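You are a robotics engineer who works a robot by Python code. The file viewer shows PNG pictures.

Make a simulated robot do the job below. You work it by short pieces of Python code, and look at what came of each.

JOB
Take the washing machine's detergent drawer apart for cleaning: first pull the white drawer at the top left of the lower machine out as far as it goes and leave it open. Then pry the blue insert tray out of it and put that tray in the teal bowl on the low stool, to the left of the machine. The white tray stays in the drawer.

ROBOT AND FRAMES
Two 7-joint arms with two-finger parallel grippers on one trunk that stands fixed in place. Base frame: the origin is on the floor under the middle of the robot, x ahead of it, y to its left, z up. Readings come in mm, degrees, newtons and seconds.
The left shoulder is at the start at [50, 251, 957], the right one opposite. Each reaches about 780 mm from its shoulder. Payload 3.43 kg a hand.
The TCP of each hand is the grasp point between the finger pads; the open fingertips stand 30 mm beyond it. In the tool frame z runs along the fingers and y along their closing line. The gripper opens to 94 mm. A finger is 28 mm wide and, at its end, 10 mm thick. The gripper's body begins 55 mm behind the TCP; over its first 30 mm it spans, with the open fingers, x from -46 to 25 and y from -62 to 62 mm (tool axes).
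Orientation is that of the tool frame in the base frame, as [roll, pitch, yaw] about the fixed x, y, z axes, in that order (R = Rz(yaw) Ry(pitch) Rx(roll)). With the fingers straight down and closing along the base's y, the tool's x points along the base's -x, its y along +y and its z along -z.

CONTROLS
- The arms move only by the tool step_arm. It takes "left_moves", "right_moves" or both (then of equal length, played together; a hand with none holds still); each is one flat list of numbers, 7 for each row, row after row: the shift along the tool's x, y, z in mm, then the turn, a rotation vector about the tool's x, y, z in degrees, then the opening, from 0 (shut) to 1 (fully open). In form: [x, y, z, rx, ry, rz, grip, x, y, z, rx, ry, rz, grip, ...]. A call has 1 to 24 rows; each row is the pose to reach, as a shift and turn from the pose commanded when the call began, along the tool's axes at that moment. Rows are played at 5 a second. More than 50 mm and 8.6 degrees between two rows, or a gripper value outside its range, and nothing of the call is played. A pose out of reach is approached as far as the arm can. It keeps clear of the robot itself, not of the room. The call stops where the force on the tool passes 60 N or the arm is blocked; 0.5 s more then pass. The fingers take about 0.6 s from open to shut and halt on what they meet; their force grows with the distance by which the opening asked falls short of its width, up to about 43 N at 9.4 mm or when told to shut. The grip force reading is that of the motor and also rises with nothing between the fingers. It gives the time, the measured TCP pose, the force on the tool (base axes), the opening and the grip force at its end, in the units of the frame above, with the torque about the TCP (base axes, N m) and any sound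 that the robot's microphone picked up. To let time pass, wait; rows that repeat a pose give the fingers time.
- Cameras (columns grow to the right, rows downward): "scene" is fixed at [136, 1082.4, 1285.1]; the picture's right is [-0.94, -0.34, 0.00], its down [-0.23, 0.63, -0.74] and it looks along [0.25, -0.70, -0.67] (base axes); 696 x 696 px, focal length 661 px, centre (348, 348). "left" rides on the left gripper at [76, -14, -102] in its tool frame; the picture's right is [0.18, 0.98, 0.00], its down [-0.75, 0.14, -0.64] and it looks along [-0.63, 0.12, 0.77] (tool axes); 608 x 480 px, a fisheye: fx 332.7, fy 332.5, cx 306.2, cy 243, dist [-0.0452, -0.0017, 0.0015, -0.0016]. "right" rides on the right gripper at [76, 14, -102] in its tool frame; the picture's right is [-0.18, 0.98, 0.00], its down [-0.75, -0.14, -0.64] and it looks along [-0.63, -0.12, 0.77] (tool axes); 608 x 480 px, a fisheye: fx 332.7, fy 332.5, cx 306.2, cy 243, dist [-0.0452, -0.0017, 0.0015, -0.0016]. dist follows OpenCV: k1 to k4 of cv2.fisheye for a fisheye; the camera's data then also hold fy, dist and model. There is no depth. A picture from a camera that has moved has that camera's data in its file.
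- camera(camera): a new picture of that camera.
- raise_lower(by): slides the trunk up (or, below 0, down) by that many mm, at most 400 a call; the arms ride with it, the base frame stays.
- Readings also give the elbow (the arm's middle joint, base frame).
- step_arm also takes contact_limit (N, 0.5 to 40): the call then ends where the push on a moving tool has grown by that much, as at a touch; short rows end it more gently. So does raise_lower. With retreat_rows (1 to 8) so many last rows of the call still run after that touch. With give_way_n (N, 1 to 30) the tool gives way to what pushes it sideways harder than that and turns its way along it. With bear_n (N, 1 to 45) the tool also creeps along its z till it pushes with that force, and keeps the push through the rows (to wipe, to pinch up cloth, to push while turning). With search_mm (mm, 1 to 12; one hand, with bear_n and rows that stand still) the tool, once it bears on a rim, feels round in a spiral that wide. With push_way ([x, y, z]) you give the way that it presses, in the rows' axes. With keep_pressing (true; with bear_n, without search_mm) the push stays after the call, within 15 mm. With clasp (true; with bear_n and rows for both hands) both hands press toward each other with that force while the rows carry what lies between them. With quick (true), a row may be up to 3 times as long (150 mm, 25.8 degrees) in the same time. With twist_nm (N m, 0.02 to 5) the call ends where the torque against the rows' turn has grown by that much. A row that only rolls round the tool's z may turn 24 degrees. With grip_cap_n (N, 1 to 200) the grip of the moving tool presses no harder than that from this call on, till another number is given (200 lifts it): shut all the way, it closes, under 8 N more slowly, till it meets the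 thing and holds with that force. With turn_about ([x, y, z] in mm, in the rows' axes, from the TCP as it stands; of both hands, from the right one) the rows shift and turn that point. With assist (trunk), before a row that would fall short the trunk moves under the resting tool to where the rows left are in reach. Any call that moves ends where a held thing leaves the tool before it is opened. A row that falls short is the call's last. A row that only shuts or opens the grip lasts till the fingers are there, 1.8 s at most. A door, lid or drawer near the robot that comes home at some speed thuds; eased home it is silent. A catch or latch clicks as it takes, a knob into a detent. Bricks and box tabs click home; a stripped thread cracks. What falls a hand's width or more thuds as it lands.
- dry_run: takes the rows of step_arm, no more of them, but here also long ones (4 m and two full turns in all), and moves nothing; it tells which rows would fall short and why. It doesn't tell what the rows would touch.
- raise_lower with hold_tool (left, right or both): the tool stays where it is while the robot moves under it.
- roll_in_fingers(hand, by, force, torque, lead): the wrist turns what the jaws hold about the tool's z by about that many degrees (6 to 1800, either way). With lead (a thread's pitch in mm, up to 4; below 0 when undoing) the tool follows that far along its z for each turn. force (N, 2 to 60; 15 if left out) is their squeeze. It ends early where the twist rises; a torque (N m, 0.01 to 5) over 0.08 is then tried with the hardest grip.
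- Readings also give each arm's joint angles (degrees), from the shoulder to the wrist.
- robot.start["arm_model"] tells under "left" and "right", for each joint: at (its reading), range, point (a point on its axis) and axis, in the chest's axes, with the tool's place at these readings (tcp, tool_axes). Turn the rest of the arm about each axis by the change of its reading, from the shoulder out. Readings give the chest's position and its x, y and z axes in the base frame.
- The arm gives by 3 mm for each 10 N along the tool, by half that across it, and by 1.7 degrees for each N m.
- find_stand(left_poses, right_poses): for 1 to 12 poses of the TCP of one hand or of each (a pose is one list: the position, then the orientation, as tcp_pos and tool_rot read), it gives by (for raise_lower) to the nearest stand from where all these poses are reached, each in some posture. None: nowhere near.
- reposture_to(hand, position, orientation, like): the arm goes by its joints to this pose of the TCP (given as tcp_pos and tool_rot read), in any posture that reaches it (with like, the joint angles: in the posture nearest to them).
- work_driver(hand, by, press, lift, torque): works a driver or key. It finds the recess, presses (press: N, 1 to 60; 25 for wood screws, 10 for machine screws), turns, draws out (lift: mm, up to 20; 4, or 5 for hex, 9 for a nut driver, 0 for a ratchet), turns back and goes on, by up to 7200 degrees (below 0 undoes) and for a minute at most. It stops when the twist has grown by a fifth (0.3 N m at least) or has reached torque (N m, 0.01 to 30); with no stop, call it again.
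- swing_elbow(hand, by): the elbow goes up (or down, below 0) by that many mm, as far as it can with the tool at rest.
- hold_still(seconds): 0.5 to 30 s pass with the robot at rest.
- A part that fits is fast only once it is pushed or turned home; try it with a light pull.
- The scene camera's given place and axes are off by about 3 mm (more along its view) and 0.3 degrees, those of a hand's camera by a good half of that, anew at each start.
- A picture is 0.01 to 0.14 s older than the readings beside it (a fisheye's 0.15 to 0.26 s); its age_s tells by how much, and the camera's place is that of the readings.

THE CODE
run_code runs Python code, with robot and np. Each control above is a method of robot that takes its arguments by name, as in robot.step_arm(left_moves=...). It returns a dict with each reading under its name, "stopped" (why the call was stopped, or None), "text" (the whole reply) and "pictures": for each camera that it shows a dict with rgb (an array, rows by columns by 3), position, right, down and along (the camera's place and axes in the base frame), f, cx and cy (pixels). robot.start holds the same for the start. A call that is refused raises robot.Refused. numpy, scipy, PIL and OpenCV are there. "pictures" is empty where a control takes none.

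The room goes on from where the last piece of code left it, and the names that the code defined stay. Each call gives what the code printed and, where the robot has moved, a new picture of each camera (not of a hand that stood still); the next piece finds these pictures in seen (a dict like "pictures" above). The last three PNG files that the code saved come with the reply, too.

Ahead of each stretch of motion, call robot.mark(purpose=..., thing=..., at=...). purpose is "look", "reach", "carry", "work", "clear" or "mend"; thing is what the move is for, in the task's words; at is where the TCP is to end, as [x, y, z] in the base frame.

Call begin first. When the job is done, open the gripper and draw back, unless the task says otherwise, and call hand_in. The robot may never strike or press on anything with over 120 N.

Request:
begin()

```text
The code runs in /workdir/runs/start0.
time_s: 0.0
left_tcp_pos: [341.3, 392.0, 929.7]
left_tool_rot: [-180.0, 0.0, 180.0]
left_force: [-0.6, 0.2, -0.3]
left_moment: [0.0, 0.0, -0.01]
left_finger_gap: 94.0
left_grip_force: 0.1
left_joint angles: [-4.2, 117.6, 19.3, 111.5, 120.8, -92.2, 27.8]
left_elbow: [79.9, 511.2, 1096.7]
right_tcp_pos: [401.9, 32.4, 916.1]
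right_tool_rot: [179.9, 0.0, 179.9]
right_force: [0.1, 0.1, 0.1]
right_moment: [0.0, 0.0, -0.03]
right_finger_gap: 94.1
right_grip_force: 0.2
right_joint angles: [121.3, 1.5, -100.8, 79.4, -57.5, 87.2, -105.9]
right_elbow: [304.5, -240.7, 1107.2]
trunk travel left (down, up): [-173.0, 259.0]
chest position: [1.9, -1.0, 957.7]
chest axes: [[1.0, 0.0, 0.0], [0.0, 1.0, 0.0], [0.0, 0.0, 1.0]]
at 0 s; pictures: scene, right, left
```

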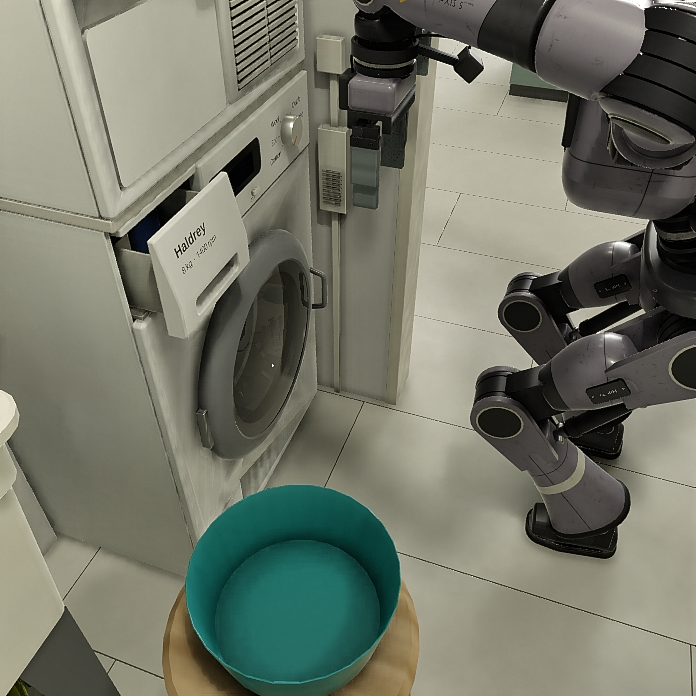

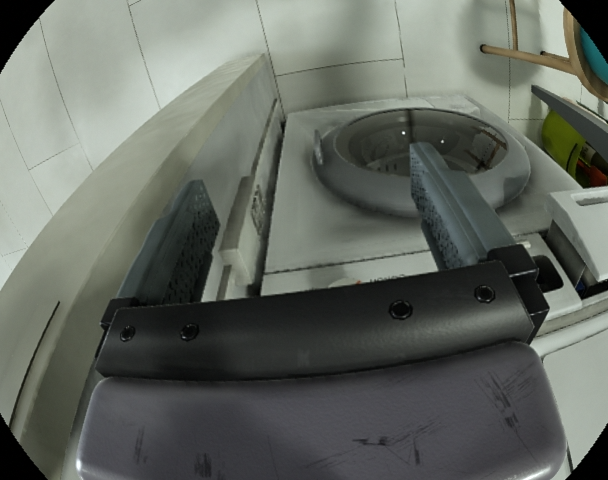

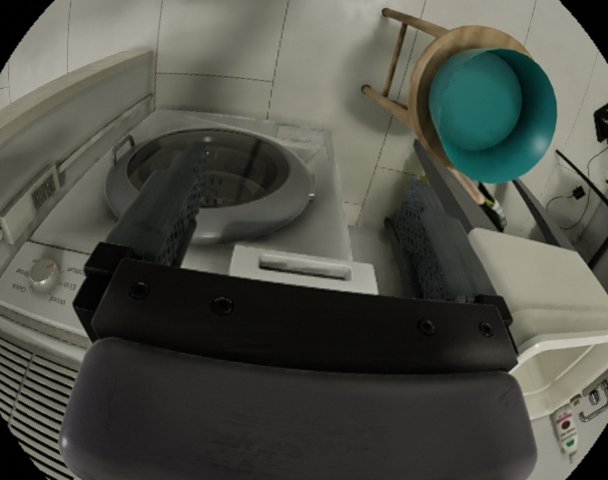

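```python
import cv2, json
from PIL import Image
S=robot.start
print(S.keys())
for k,p in S['pictures'].items():
    print(k,{a:(b if a!='rgb' else b.shape) for a,b in p.items()})
print(json.dumps(S['arm_model'],default=str)[:3000])
def crop(p,box,scale,name,grid=None):
    im=Image.fromarray(np.asarray(p['rgb']).astype(np.uint8)).crop(box)
    im=im.resize((int(im.width*scale),int(im.height*scale)),Image.BICUBIC)
    im.save(name)
P0=S['pictures']
crop(P0['scene'],(90,130,290,360),5,'a.png')
crop(P0['left'],(200,200,420,320),5,'b.png')
crop(P0['right'],(490,160,608,340),6,'c.png')
```

```text
dict_keys(['stopped', 'text', 'time_s', 'left_tcp_pos', 'left_tool_rot', 'left_force', 'left_moment', 'left_finger_gap', 'left_grip_force', 'left_joint angles', 'left_elbow', 'right_tcp_pos', 'right_tool_rot', 'right_force', 'right_moment', 'right_finger_gap', 'right_grip_force', 'right_joint angles', 'right_elbow', 'trunk travel left (down, up)', 'chest position', 'chest axes', 'pictures', 'arm_model'])
scene {'position': array([ 136. , 1082.4, 1285.1]), 'right': array([-0.9404, -0.3402,  0.    ]), 'down': array([-0.2279,  0.63  , -0.7424]), 'along': array([ 0.2526, -0.6982, -0.6699]), 'f': 660.9, 'cx': 348.0, 'cy': 348.0, 'age_s': 0.066, 'rgb': (696, 696, 3)}
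right {'position': array([ 326.9,   48.1, 1018.5]), 'right': array([1.837e-01, 9.829e-01, 9.000e-04]), 'down': array([ 0.7535, -0.1414,  0.642 ]), 'along': array([ 0.6312, -0.1173, -0.7667]), 'f': 332.7, 'cx': 306.2, 'cy': 243.0, 'fy': 332.5, 'dist': array([-0.0452, -0.0017,  0.0015, -0.0016]), 'model': 'fisheye', 'age_s': 0.191, 'rgb': (480, 608, 3)}
left {'position': array([ 265.3,  379.1, 1032.2]), 'right': array([-0.1835,  0.983 ,  0.0014]), 'down': array([0.7541, 0.1399, 0.6416]), 'along': array([ 0.6306,  0.1188, -0.767 ]), 'f': 332.7, 'cx': 306.2, 'cy': 243.0, 'fy': 332.5, 'dist': array([-0.0452, -0.0017,  0.0015, -0.0016]), 'model': 'fisheye', 'age_s': 0.228, 'rgb': (480, 608, 3)}
{"left": {"at": [-4.18, 117.58, 19.27, 111.49, 120.81, -92.21, 27.83], "range": [[-66.0, 170.0], [-23.0, 147.0], [-147.0, 147.0], [2.0, 144.0], [-164.0, 164.0], [-115.0, 115.0], [-172.0, 172.0]], "point": [[50.0, 186.7, 0.0], [50.0, 251.1, 0.0], [53.0, 330.3, 41.2], [79.3, 511.9, 141.9], [168.4, 484.2, 155.6], [341.4, 392.8, 163.1], [341.4, 392.8, 108.1]], "axis": [[0.0, -1.0, 0.0], [0.9973, 0.0, -0.0729], [-0.0338, -0.8863, -0.4618], [0.2681, 0.4371, -0.8585], [-0.8835, 0.4668, -0.0383], [-0.4672, -0.8841, 0.0005], [0.0006, 0.0003, 1.0]], "slides": [false, false, false, false, false, false, false], "tcp": [341.3, 392.7, -26.9], "tool_axes": [[-1.0, 0.0005, 0.0006], [0.0005, 1.0, -0.0003], [-0.0006, -0.0003, -1.0]]}, "right": {"at": [121.27, 1.5, -100.82, 79.38, -57.47, 87.18, -105.94], "range": [[-66.0, 170.0], [-23.0, 147.0], [-147.0, 147.0], [2.0, 144.0], [-164.0, 164.0], [-115.0, 115.0], [-172.0, 172.0]], "point": [[50.0, -186.7, 0.0], [50.0, -251.1, 0.0], [126.3, -253.5, 46.3], [306.7, -239.3, 151.5], [348.3, -154.9, 157.7], [402.2, 33.2, 148.1], [402.2, 33.2, 93.1]], "axis": [[0.0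, -1.0, 0.0], [0.5191, 0.0, -0.8547], [0.8544, -0.0261, 0.5189], [-0.5056, 0.1877, 0.8421], [0.2747, 0.9603, -0.0491], [-0.9614, 0.2751, 0.0], [0.0001, 0.0001, -1.0]], "slides": [false, false, false, false, false, false, false], "tcp": [402.2, 33.2, -41.9], "tool_axes": [[-1.0, 0.0004, -0.0001], [0.0004, 1.0, 0.0001], [0.0001, 0.0001, -1.0]]}}
at 0 s; pictures: a.png, b.png, c.png
```

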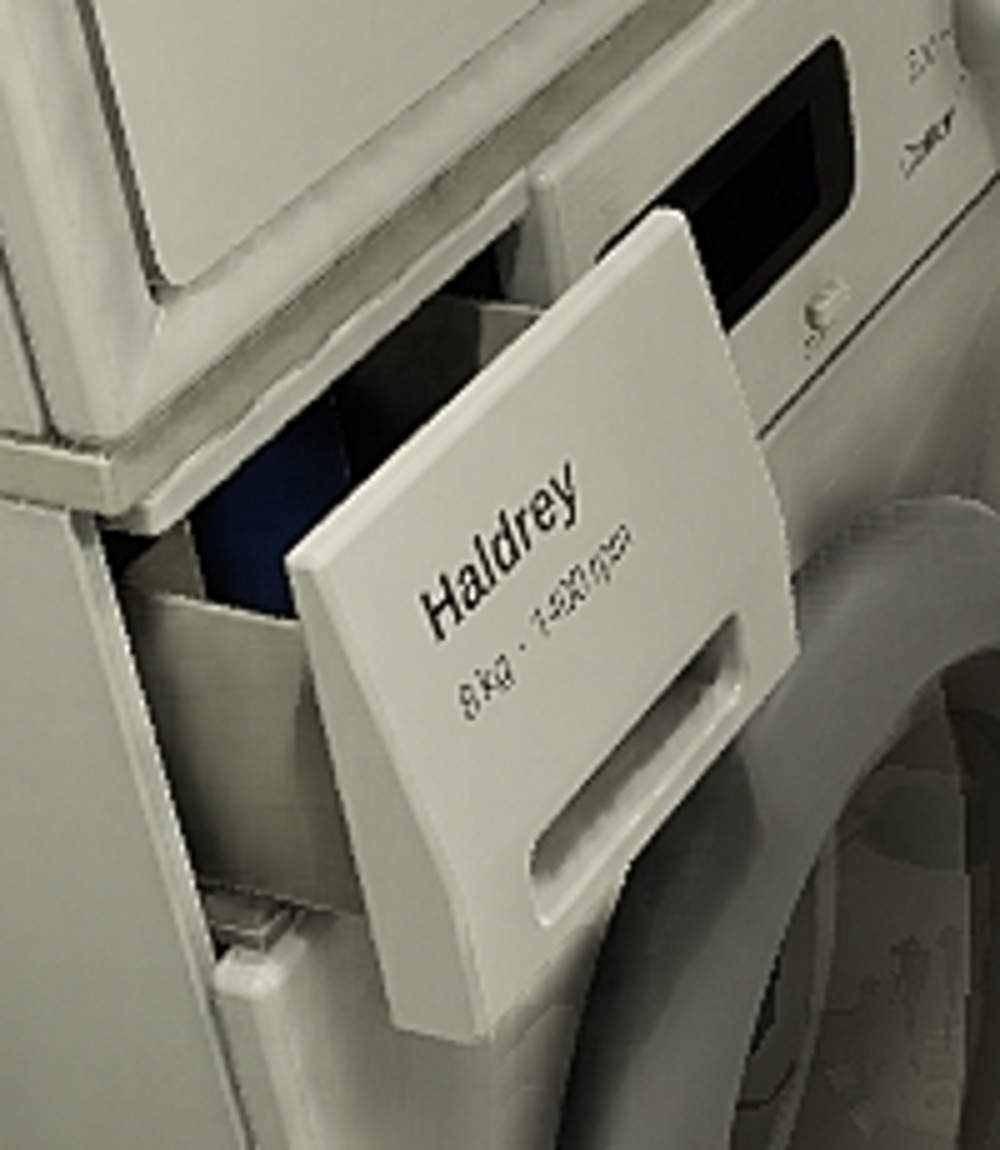

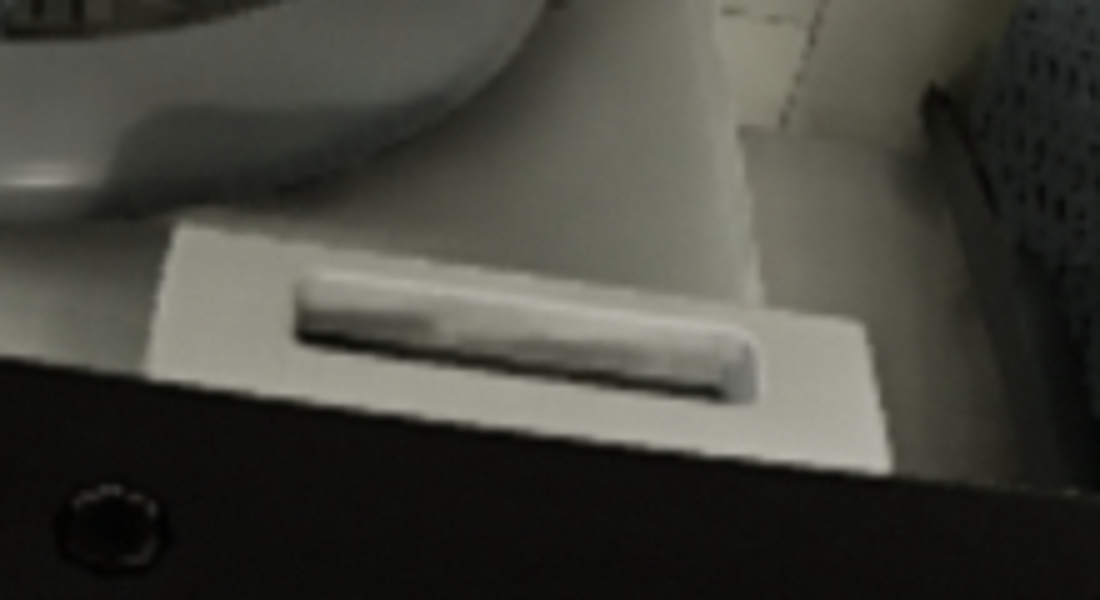

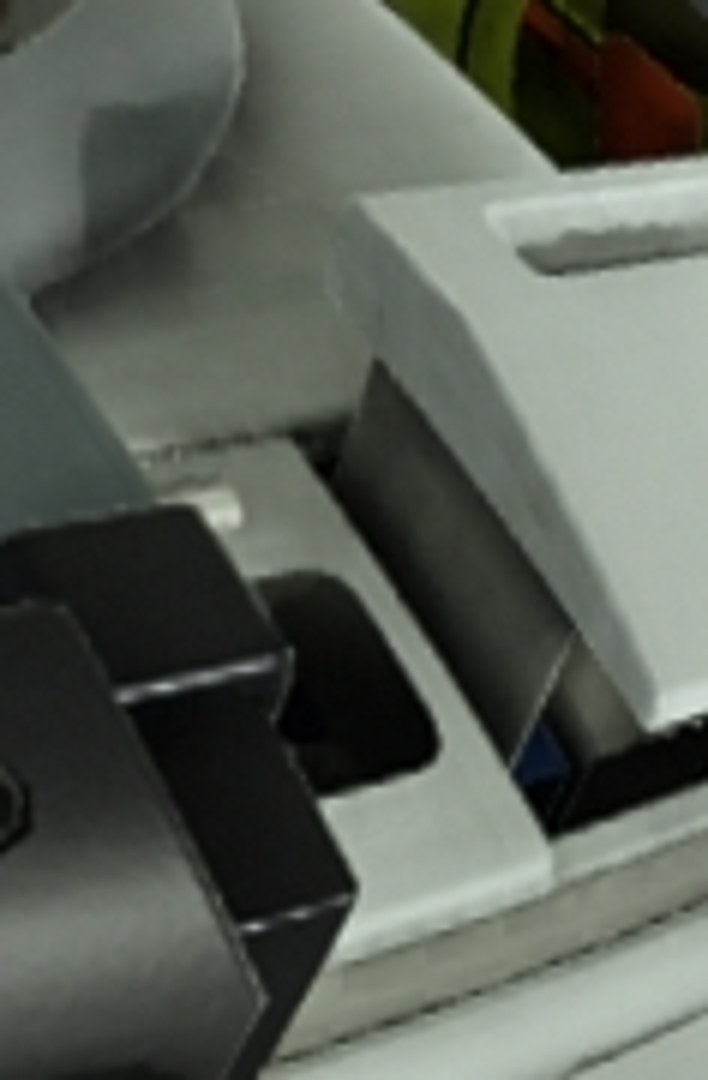

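```python
from scipy.spatial.transform import Rotation as Rot
def ray(p,u,v):
    if p.get('model')=='fisheye':
        K=np.array([[p['f'],0,p['cx']],[0,p['fy'],p['cy']],[0,0,1.]])
        xd=(u-p['cx'])/p['f']; yd=(v-p['cy'])/p['fy']; rd=np.hypot(xd,yd); k=p['dist']
        th=rd
        for _ in range(30):
            f=th*(1+k[0]*th**2+k[1]*th**4+k[2]*th**6+k[3]*th**8)-rd
            df=1+3*k[0]*th**2+5*k[1]*th**4+7*k[2]*th**6+9*k[3]*th**8
            th-=f/df
        d=np.array([np.sin(th)*xd/max(rd,1e-9),np.sin(th)*yd/max(rd,1e-9),np.cos(th)])
    else:
        d=np.array([(u-p['cx'])/p['f'],(v-p['cy'])/p['f'],1.]); d/=np.linalg.norm(d)
    w=d[0]*np.array(p['right'])+d[1]*np.array(p['down'])+d[2]*np.array(p['along'])
    return np.array(p['position'],float), w/np.linalg.norm(w)
def proj(p,X):
    X=np.atleast_2d(np.array(X,float))-np.array(p['position'])
    x=X@np.array(p['right']);y=X@np.array(p['down']);z=X@np.array(p['along'])
    if p.get('model')=='fisheye':
        r=np.hypot(x,y); th=np.arctan2(r,z); k=p['dist']
        rd=th*(1+k[0]*th**2+k[1]*th**4+k[2]*th**6+k[3]*th**8)
        return np.stack([p['cx']+p['f']*rd*x/np.maximum(r,1e-9),p['cy']+p['fy']*rd*y/np.maximum(r,1e-9)],1)
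    return np.stack([p['cx']+p['f']*x/z,p['cy']+p['f']*y/z],1)
def tri(obs):
    A=np.zeros((3,3));b=np.zeros(3);R=[]
    for p,u,v in obs:
        o,d=ray(p,u,v);M=np.eye(3)-np.outer(d,d);A+=M;b+=M@o;R.append((o,M))
    X=np.linalg.solve(A,b)
    return X.round(1),[round(float(np.linalg.norm(M@(X-o))),1) for o,M in R]
def onplane(p,u,v,ax,val):
    o,d=ray(p,u,v); t=(val-o[ax])/d[ax]; return (o+t*d).round(1)
sc=lambda x,y:(P0['scene'],90+x/5-.5,130+y/5-.5)
lf=lambda x,y:(P0['left'],200+x/5-.5,200+y/5-.5)
rt=lambda x,y:(P0['right'],490+x/6-.5,160+y/6-.5)
print('BR',tri([sc(798,655),lf(178,223),rt(358,197)]))
print('BL',tri([sc(487,1040),lf(862,322)]))
print('TRf',tri([sc(683,212),rt(657,703)]))
print('TRb',tri([sc(660,208),rt(645,730)]))
print('recess R low',tri([sc(748,690),lf(297,272),rt(487,207)]))
print('recess R up',tri([sc(738,612),lf(297,340),rt(535,275)]))
print('recess L low',tri([sc(540,928),lf(755,332)]))
print('recess L up',tri([sc(528,855),lf(757,402)]))
print('panel corner',tri([sc(535,170),rt(550,885)]))
print('wall',tri([sc(545,312),rt(577,630)]))
print('knob',tri([(P0['scene'],297,130),(P0['left'],43,272)]))
crop(P0['scene'],(150,460,430,696),4,'a.png')
crop(P0['left'],(350,0,608,240),4,'b.png')
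crop(P0['scene'],(0,0,696,696),2,'c.png')
```

```text
BR (array([559.7, 341.2, 704. ]), [5.8, 5.2, 2.5])
BL (array([563.6, 528.6, 699.9]), [3.3, 3.3])
TRf (array([582.1, 343.6, 848.7]), [2.7, 2.7])
TRb (array([589.3, 343.9, 848.9]), [2.6, 2.6])
recess R low (array([558.2, 375.9, 716. ]), [5.0, 5.1, 3.4])
recess R up (array([559.4, 375.7, 740.8]), [4.9, 4.1, 1.7])
recess L low (array([563.3, 495.3, 711.9]), [4.5, 4.5])
recess L up (array([564.4, 493.8, 736.4]), [3.7, 3.7])
panel corner (array([632.6, 337.3, 850.1]), [2.2, 2.2])
wall (array([613.6, 362.9, 813.3]), [12.2, 12.2])
knob (array([612. ,  33.4, 774.5]), [3.9, 3.9])
at 0 s; pictures: a.png, b.png, c.png
```

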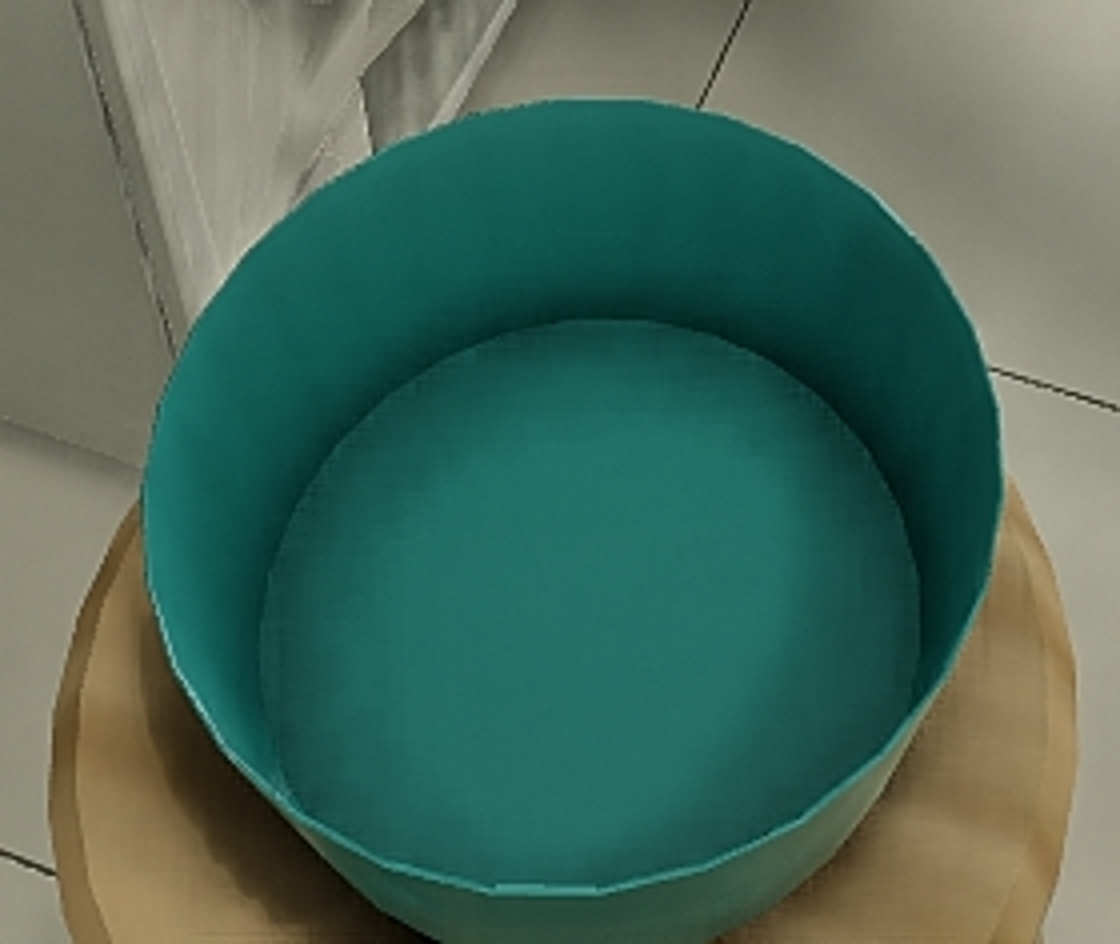

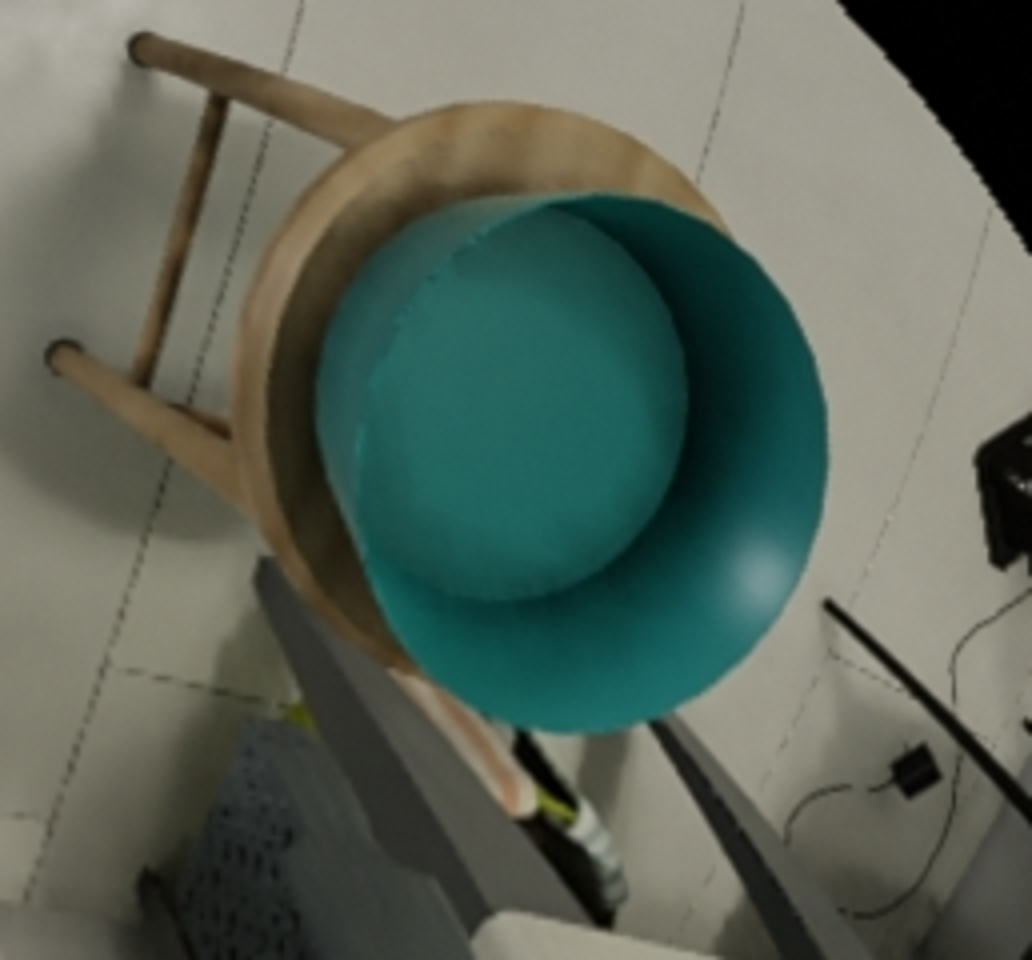

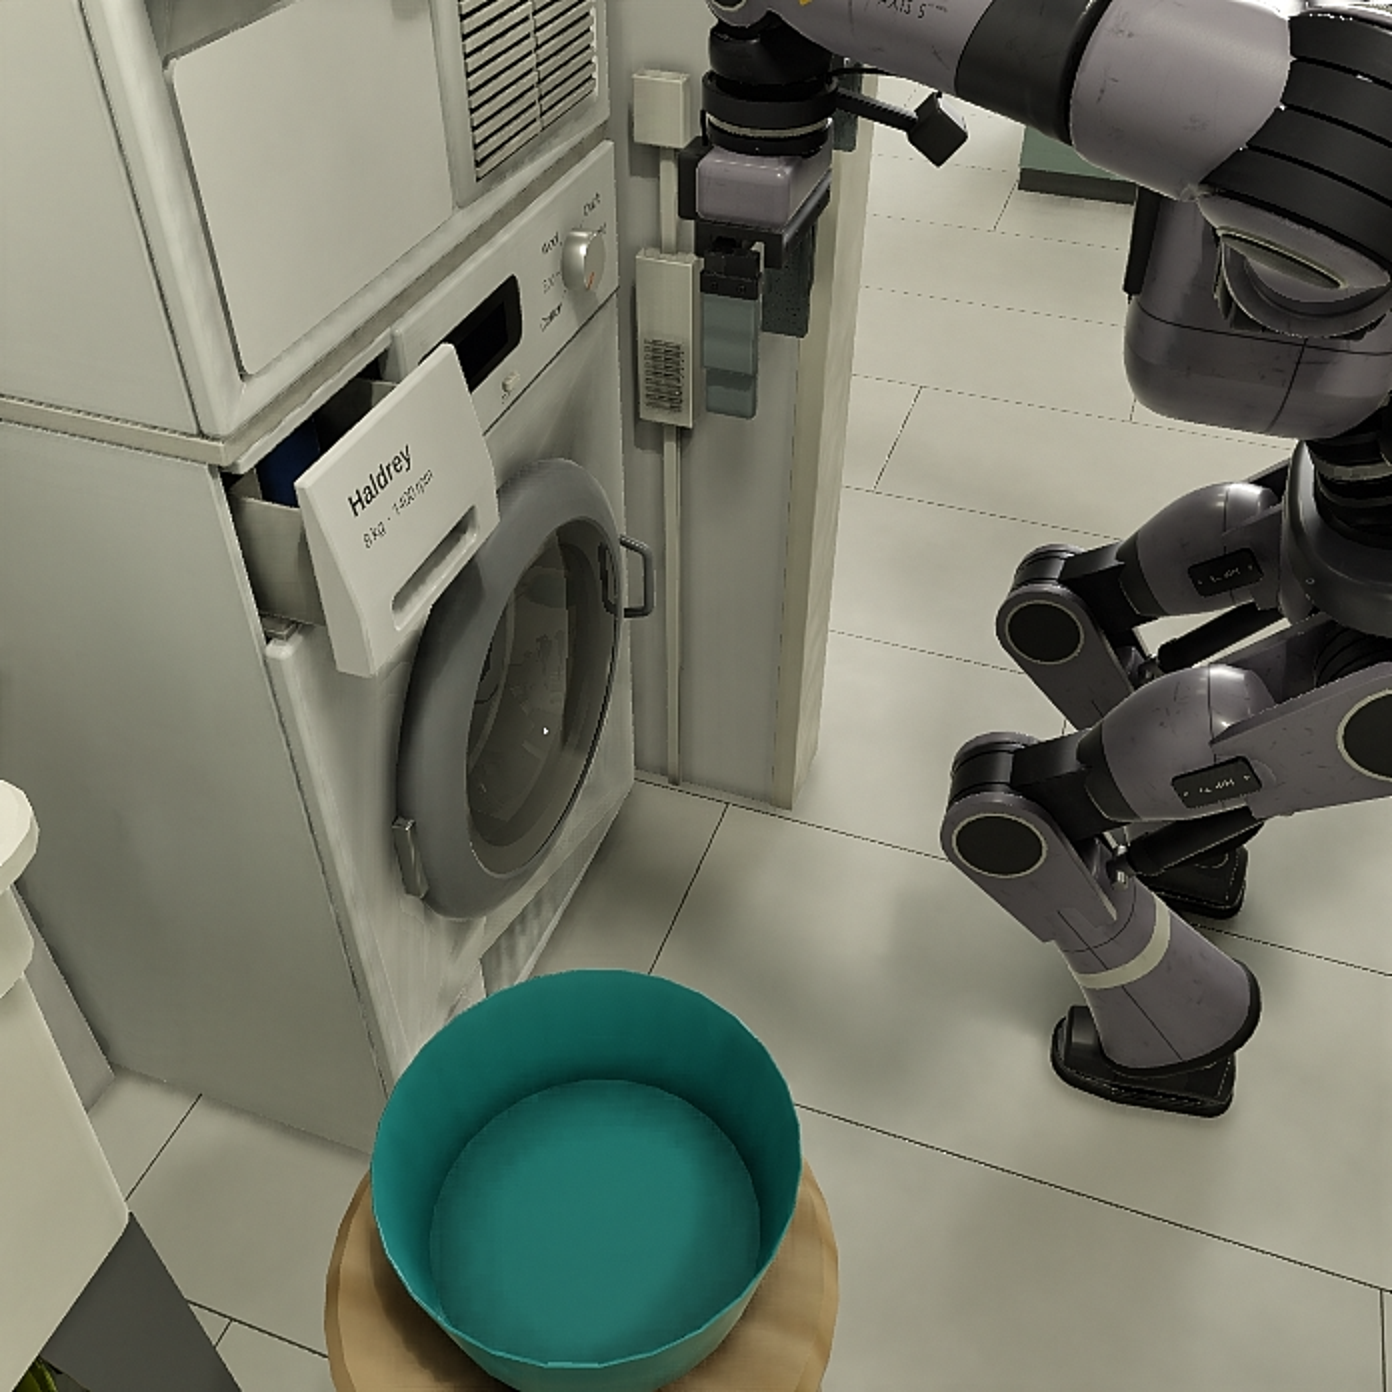

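```python
for n,(x,y) in dict(TLf=(305,572),TLb=(287,558),knee=(460,895),BLf=(487,1040),BLb=(395,1025),frame_t=(108,458),frame_b=(108,510),lip=(145,520),up0=(125,440),up1=(160,320),up2=(40,0),body=(100,520),lowpanel=(260,985)).items():
    print(n,onplane(*sc(x,y),1,529))
for n,(x,y) in dict(w0=(125,590),w1=(298,622),w2=(360,912),w3=(200,885)).items():
    print(n,onplane(*sc(x,y),1,515),onplane(*sc(x,y),0,648))
for n,(x,y) in dict(r0=(440,298),r1=(545,312),b0=(190,520),b1=(210,600),b2=(335,395),b3=(350,490)).items():
    print(n,onplane(*sc(x,y),2,818))
from scipy.optimize import least_squares
def fitcircle(obs,x0):
    def res(q):
        r=[]
        for p,u,v in obs:
            o,d=ray(p,u,v);X=o+d*(q[2]-o[2])/d[2];r.append(np.hypot(X[0]-q[0],X[1]-q[1])-q[3])
        return r
    s=least_squares(res,x0);return s.x.round(1),np.round(s.fun,1)
s4=lambda x,y:(P0['scene'],150+x/4-.5,460+y/4-.5)
l4=lambda x,y:(P0['left'],350+x/4-.5,y/4-.5)
print(fitcircle([s4(*a) for a in [(600,97),(800,145),(940,270),(1002,480),(950,670),(810,820),(550,892),(300,820),(175,670),(143,500),(190,335),(370,158)]]+[l4(*a) for a in [(600,193),(740,245),(828,440),(770,645),(590,735),(420,670),(358,480),(400,320),(480,235)]],[350,750,600,130]))
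print(fitcircle([s4(*a) for a in [(600,318),(800,390),(900,520),(920,630),(400,385),(290,520),(260,650)]]+[l4(*a) for a in [(688,400),(640,270),(640,530),(500,600),(400,575)]],[350,750,480,100]))
def Rof(rpy): return Rot.from_euler('xyz',rpy,degrees=True).as_matrix()
def rpy(R): return Rot.from_matrix(R).as_euler('xyz',degrees=True)
def Rx(a): return Rot.from_euler('x',a,degrees=True).as_matrix()
def Ry(a): return Rot.from_euler('y',a,degrees=True).as_matrix()
def Rz(a): return Rot.from_euler('z',a,degrees=True).as_matrix()
RD=np.diag([-1.,1,-1])
def rows(p0,R0,poses):
    out=[]
    for p,R,g in poses:
        out+=list(R0.T@(np.array(p)-p0))+list(Rot.from_matrix(R0.T@R).as_rotvec(degrees=True))+[g]
    return [float(a) for a in out]
p0=np.array(S['left_tcp_pos']);R0=Rof(S['left_tool_rot'])
for s in (90,-90):
    R=Ry(-22)@Rz(s)@RD
    print(s,R.round(2))
    print(robot.dry_run(left_moves=rows(p0,R0,[([555,435,910],R,.4),([578,435,857],R,.4),([480,435,857],R,.2),([380,435,857],R,.2)]))['text'])
```

```text
TLf [589.  529.  845.3]
TLb [593.3 529.  848.3]
knee [564.3 529.  752.7]
BLf [565.6 529.  702.7]
BLb [594.6 529.  699.4]
frame_t [638.8 529.  866.5]
frame_b [643.1 529.  851.1]
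lip [632.7 529.  850.5]
up0 [632.2 529.  872.8]
up1 [612.9 529.  908.3]
up2 [623.1 529.  983. ]
body [646.4 529.  847.5]
lowpanel [636.5 529.  701.6]
w0 [657.7 515.  816.1] [648.  525.5 824.8]
w1 [606.2 515.  818.1] [648.  464.5 776.6]
w2 [608.8 515.  724.2] [648.  467.9 677.6]
w3 [660.3 515.  719.5] [648.  528.3 732.8]
r0 [658.8 358.2 818. ]
r1 [626.3 355.1 818. ]
b0 [658.8 483.6 818. ]
b1 [632.6 513.9 818. ]
b2 [657.7 415.6 818. ]
b3 [627.4 456.7 818. ]
(array([332. , 725.4, 565.6, 126.2]), array([ 0.7, -0.4, -1.7, -2.1, -1.3, -0.3, -1.4,  0.4,  0.9,  1.4,  1.8,
        0.9,  2.4,  1.7, -1.3,  3. , -4.5, -1.9, -1.3,  1.5,  1.5]))
(array([332.9, 725.5, 464.5, 104.9]), array([ 1.8, -2.3, -1.4, -0.8,  3. ,  2.3,  1.7,  2.1,  2.3, -2.7, -4.9,
       -1.1]))
90 [[-0.   -0.93  0.37]
 [-1.    0.    0.  ]
 [-0.   -0.37 -0.93]]
every row is in reach
-90 [[-0.    0.93  0.37]
 [ 1.    0.    0.  ]
 [-0.    0.37 -0.93]]
every row is in reach
at 3 s; pictures: scene
```

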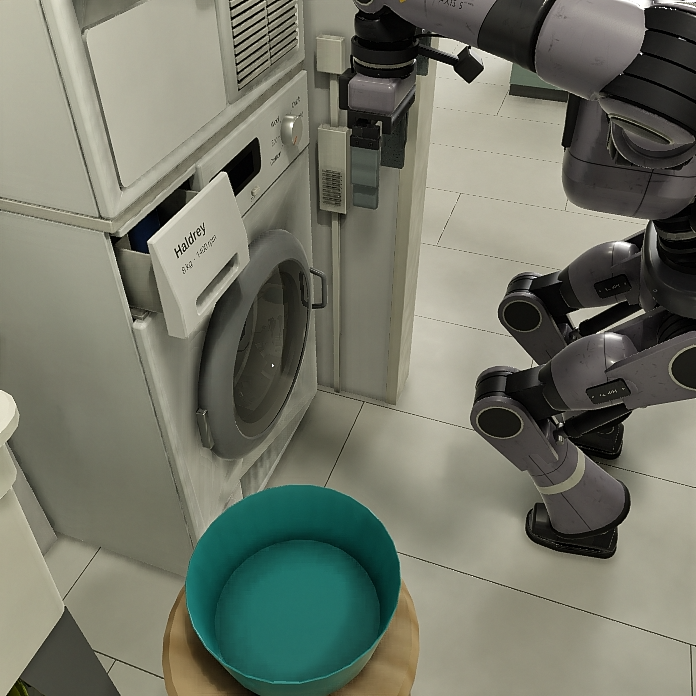

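```python
from scipy.spatial.transform import Slerp
from scipy.interpolate import PchipInterpolator
last=S
def cur():
    return np.array(last['left_tcp_pos'],float),Rof(last['left_tool_rot'])
def path(wps,g0,vmax=40,wmax=7.5,nmin=3):
    """smooth path through waypoints (p,R,grip) from the present pose"""
    p0,R0=cur()
    P=np.array([p0]+[w[0] for w in wps],float);Rs=Rot.from_matrix([R0]+[w[1] for w in wps]);G=[g0]+[w[2] for w in wps]
    seg=[max(np.linalg.norm(P[i+1]-P[i])/vmax,np.degrees((Rs[i].inv()*Rs[i+1]).magnitude())/wmax,1e-3) for i in range(len(P)-1)]
    T=np.r_[0,np.cumsum(seg)];f=PchipInterpolator(T,P);sl=Slerp(T,Rs)
    n=max(nmin,int(np.ceil(T[-1]+2)))
    w=np.ones(n);w[0]=w[-1]=.35
    if n>4: w[1]=w[-2]=.75
    ts=np.minimum(np.cumsum(w)/w.sum()*T[-1],T[-1])
    return rows(p0,R0,[(f(t),sl(t).as_matrix(),float(np.interp(t,T,G))) for t in ts])
def go(r,**k):
    global last
    last=robot.step_arm(left_moves=r,**k)
    print('\n'.join(l for l in last['text'].split('\n') if not l.startswith('right_') and not l.startswith('chest axes')))
    return last
RP=Ry(-22)@Rz(90)@RD
Gp=np.array([576.5,435,853.])
pre=Gp-58*RP[:,2]
r=path([(pre,RP,44/94)],1.0)
print(len(r)//7,robot.dry_run(left_moves=r)['text'])
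robot.mark(purpose='reach',thing='white detergent drawer front',at=[float(a) for a in Gp])
go(r);
```

```text
15 every row is in reach
time_s: 9.9
left_tcp_pos: [556.4, 436.3, 906.5]
left_tool_rot: [-157.9, -0.2, -90.0]
left_force: [-0.3, 0.5, 0.0]
left_moment: [-0.02, -0.02, -0.03]
left_finger_gap: 45.1
left_grip_force: 0.1
left_joint angles: [-38.0, 135.7, 25.1, 74.7, 127.1, -58.7, 97.2]
left_elbow: [200.7, 451.8, 1119.5]
left joints allow a turn about the tool's z of: [270.0, -80.0]
trunk travel left (down, up): [-173.0, 259.0]
chest position: [-0.5, 0.6, 958.0]
at 10 s; pictures: scene, left
```

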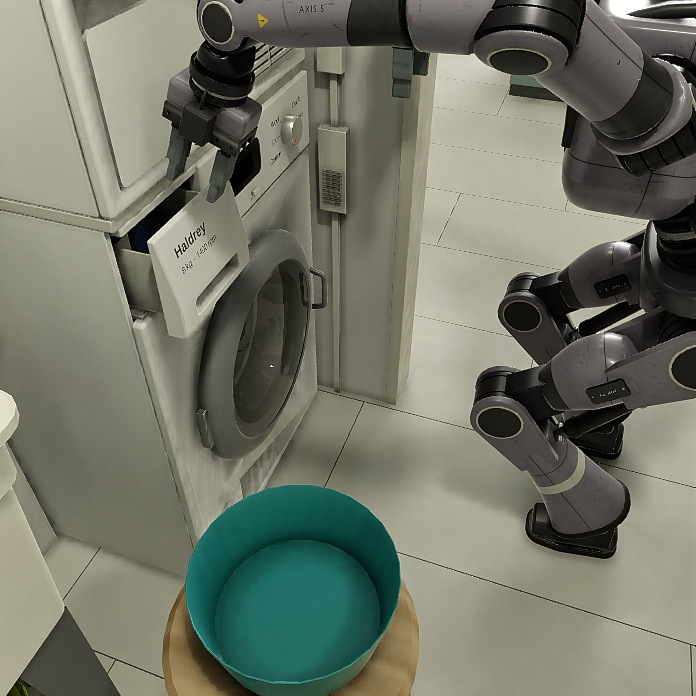

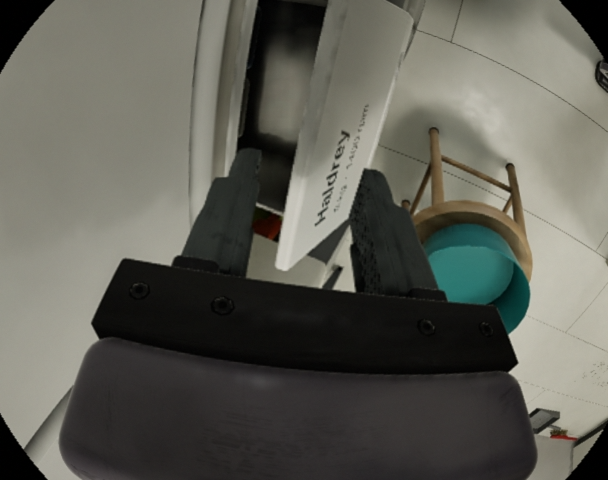

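```python
P1=dict(seen)
from PIL import ImageDraw
def over(p,box,scale,name,lines=(),gamma=1.0):
    a=np.asarray(p['rgb']).astype(float)/255
    im=Image.fromarray((a**gamma*255).astype(np.uint8)).crop(box)
    im=im.resize((int(im.width*scale),int(im.height*scale)),Image.BICUBIC);d=ImageDraw.Draw(im)
    for L,c in lines:
        L=np.array(L,float);pts=np.concatenate([np.linspace(L[i],L[i+1],12) for i in range(len(L)-1)])
        q=(proj(p,pts)+.5-np.array(box[:2]))*scale
        d.line([tuple(x) for x in q],fill=c,width=1)
    im.save(name)
L=[([(585,341,848),(585,529,848),(591,529,848),(591,341,848)],'red'),([(632,341,850),(632,529,850)],'yellow')]
over(P1['left'],(160,0,440,300),4,'a.png',L,.8)
over(P1['scene'],(90,50,290,360),4,'b.png',L,.8)
print(tri([sc(305,572),(P1['left'],287,269)]),tri([sc(287,558),(P1['left'],276,268)]))
for uv in [(276,267),(288,268),(329,2),(348,2),(299,135),(314,135),(238,135),(257,5)]: print(uv,onplane(P1['left'],*uv,2,848))
```

```text
(array([584.5, 528.2, 843.2]), [4.9, 4.9]) (array([590.7, 527.8, 846.1]), [3.6, 3.6])
(276, 267) [586.6 522.1 848. ]
(288, 268) [577.8 518.3 848. ]
(329, 2) [586.3 348.2 848. ]
(348, 2) [577.2 346.3 848. ]
(299, 135) [587.4 423.3 848. ]
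(314, 135) [579.1 420.6 848. ]
(238, 135) [625.  434.2 848. ]
(257, 5) [624.8 355.  848. ]
at 10 s; pictures: a.png, b.png
```

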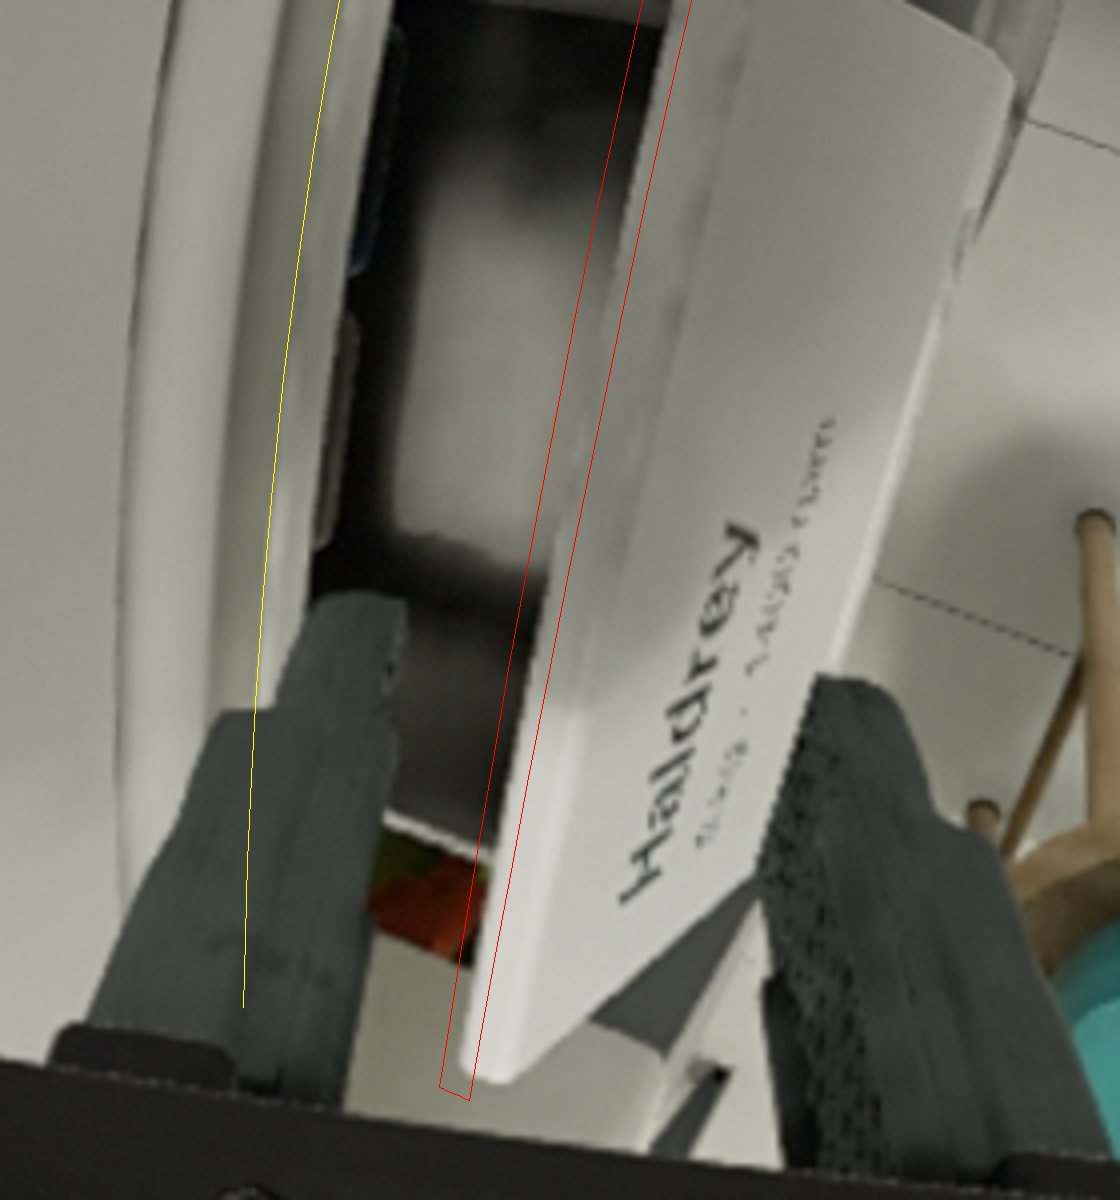

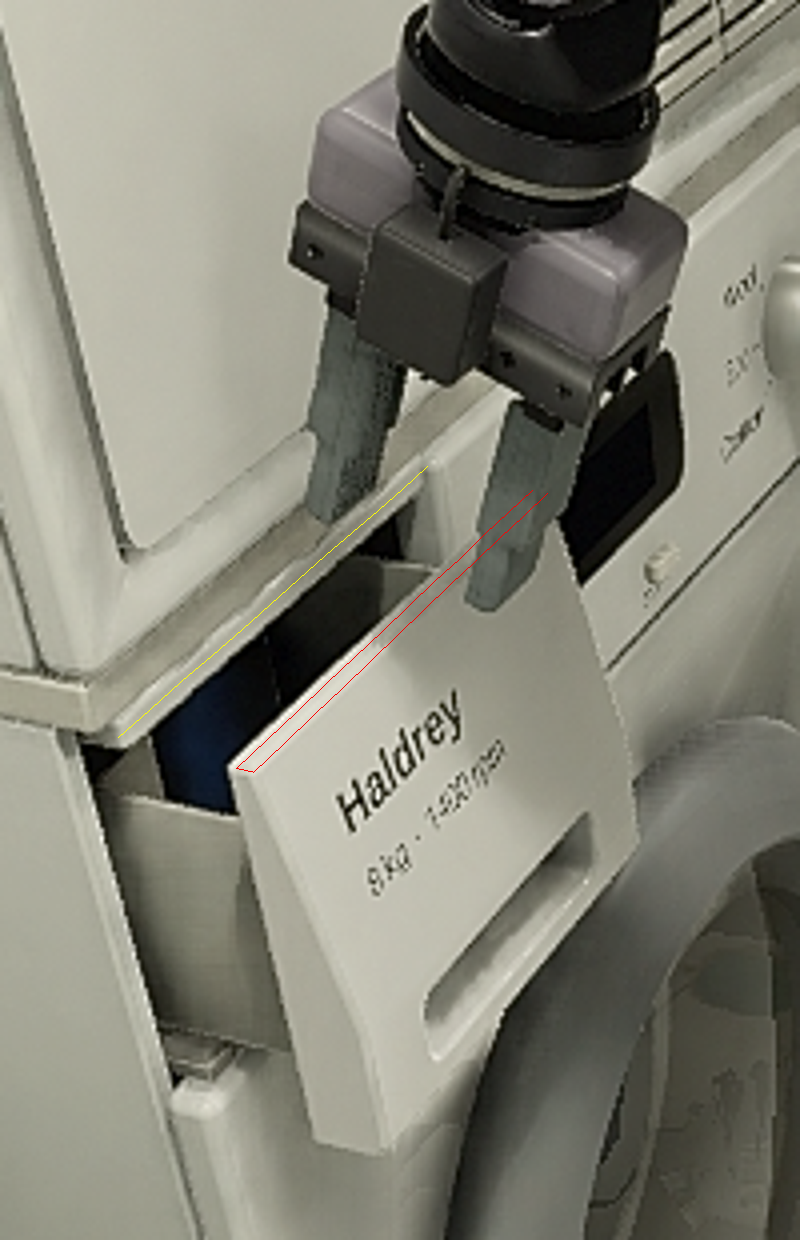

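```python
Gp=np.array([574.,435,852.])
r=path([(Gp,RP,44/94)],44/94,vmax=22)
r=r+r[-7:-1]+[0.0]
go(r,grip_cap_n=22);
```

```text
time_s: 15.9
left_tcp_pos: [572.5, 433.9, 852.2]
left_tool_rot: [-159.0, 0.3, -90.0]
left_force: [-0.6, -0.7, 0.6]
left_moment: [0.2, 0.44, 0.04]
left_finger_gap: 25.5
left_grip_force: 19.2
left_joint angles: [-46.3, 137.0, 25.8, 72.9, 126.6, -53.1, 97.5]
left_elbow: [223.9, 448.3, 1098.6]
left joints allow a turn about the tool's z of: [270.0, -80.0]
trunk travel left (down, up): [-173.0, 259.0]
chest position: [-0.5, 0.4, 958.0]
at 16 s; pictures: scene, left
```

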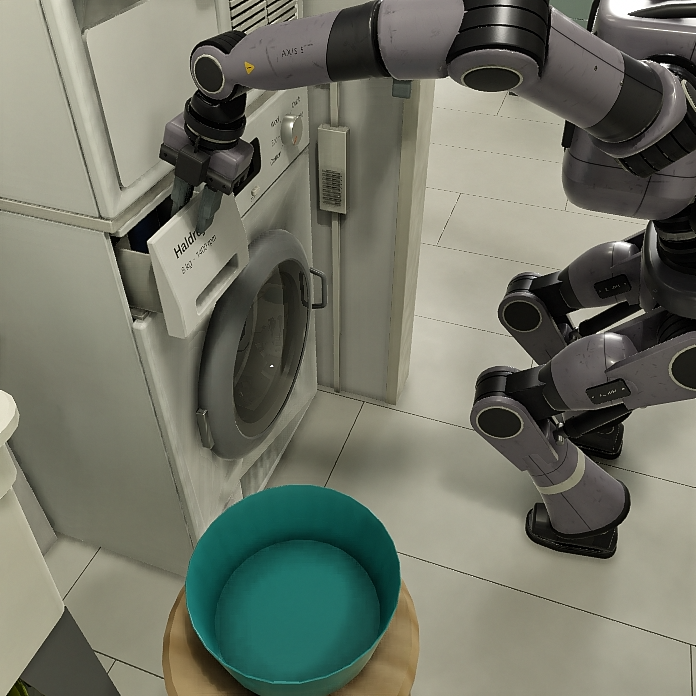

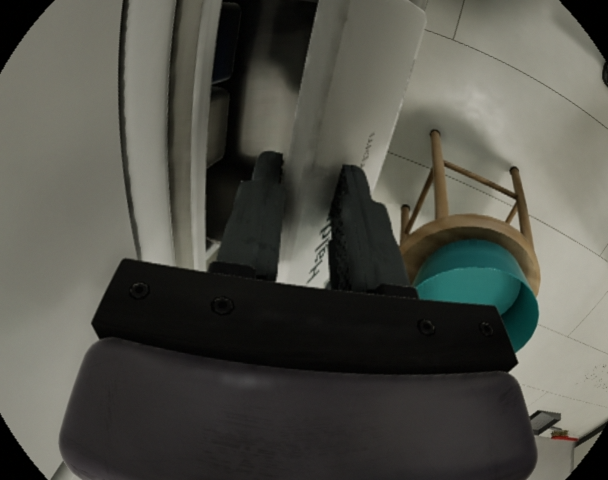

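```python
P2=dict(seen)
p0,_=cur()
r=rows(p0,RP,[(p0+[-d,0,0],RP,0.0) for d in np.linspace(9,216,24)])
print(robot.dry_run(left_moves=r)['text'])
robot.mark(purpose='work',thing='white detergent drawer, pulled out to its stop',at=[float(p0[0]-160),434.,852.])
go(r,contact_limit=24);
```

```text
every row is in reach
time_s: 28.2
left_tcp_pos: [356.4, 435.6, 853.5]
left_tool_rot: [-158.7, 0.2, -90.1]
left_force: [2.6, -2.9, 1.1]
left_moment: [0.13, 0.4, -0.01]
left_finger_gap: 25.5
left_grip_force: 18.9
left_joint angles: [17.7, 123.4, -22.6, 124.5, 107.6, -51.6, 112.4]
left_elbow: [18.6, 504.0, 1113.0]
left joints allow a turn about the tool's z of: [280.0, -80.0]
trunk travel left (down, up): [-173.0, 259.0]
chest position: [0.5, -0.6, 958.1]
at 28 s; pictures: scene, left
```

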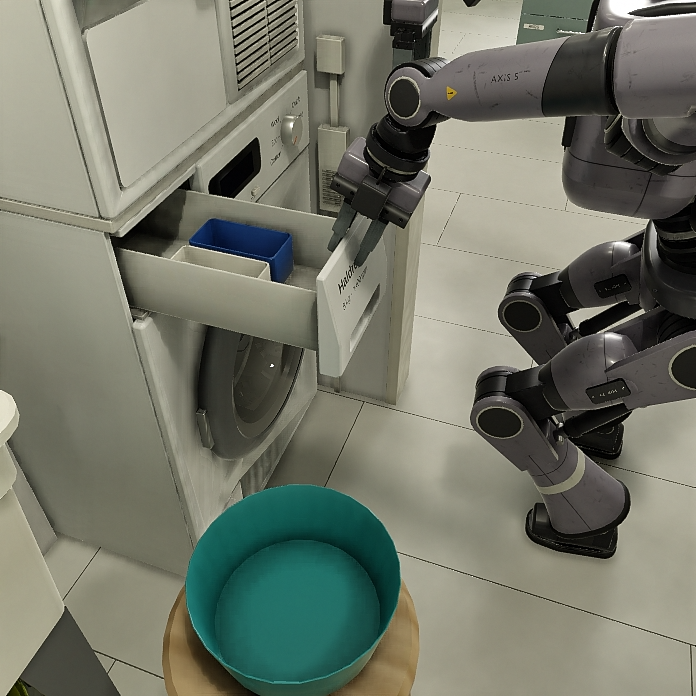

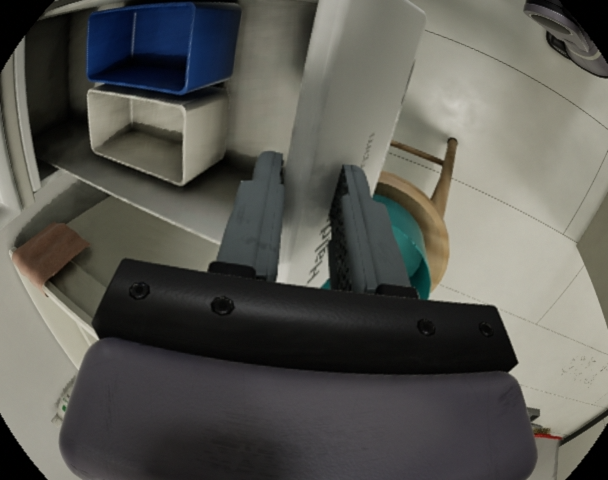

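```python
P3=dict(seen)
P3['right']=robot.camera(camera='right')['pictures']['right']
over(P3['scene'],(90,150,410,390),4,'a.png',[],.7)
over(P3['left'],(0,0,320,260),4,'b.png',[],.6)
over(P3['right'],(400,0,608,340),4,'c.png',[],.7)
p0,_=cur()
r=rows(p0,RP,[(p0+[-d,0,0],RP,0.0) for d in np.linspace(5,120,24)])
print(robot.dry_run(left_moves=r)['text'])
```

```text
every row is in reach
at 33 s; pictures: scene, a.png, b.png, c.png
```

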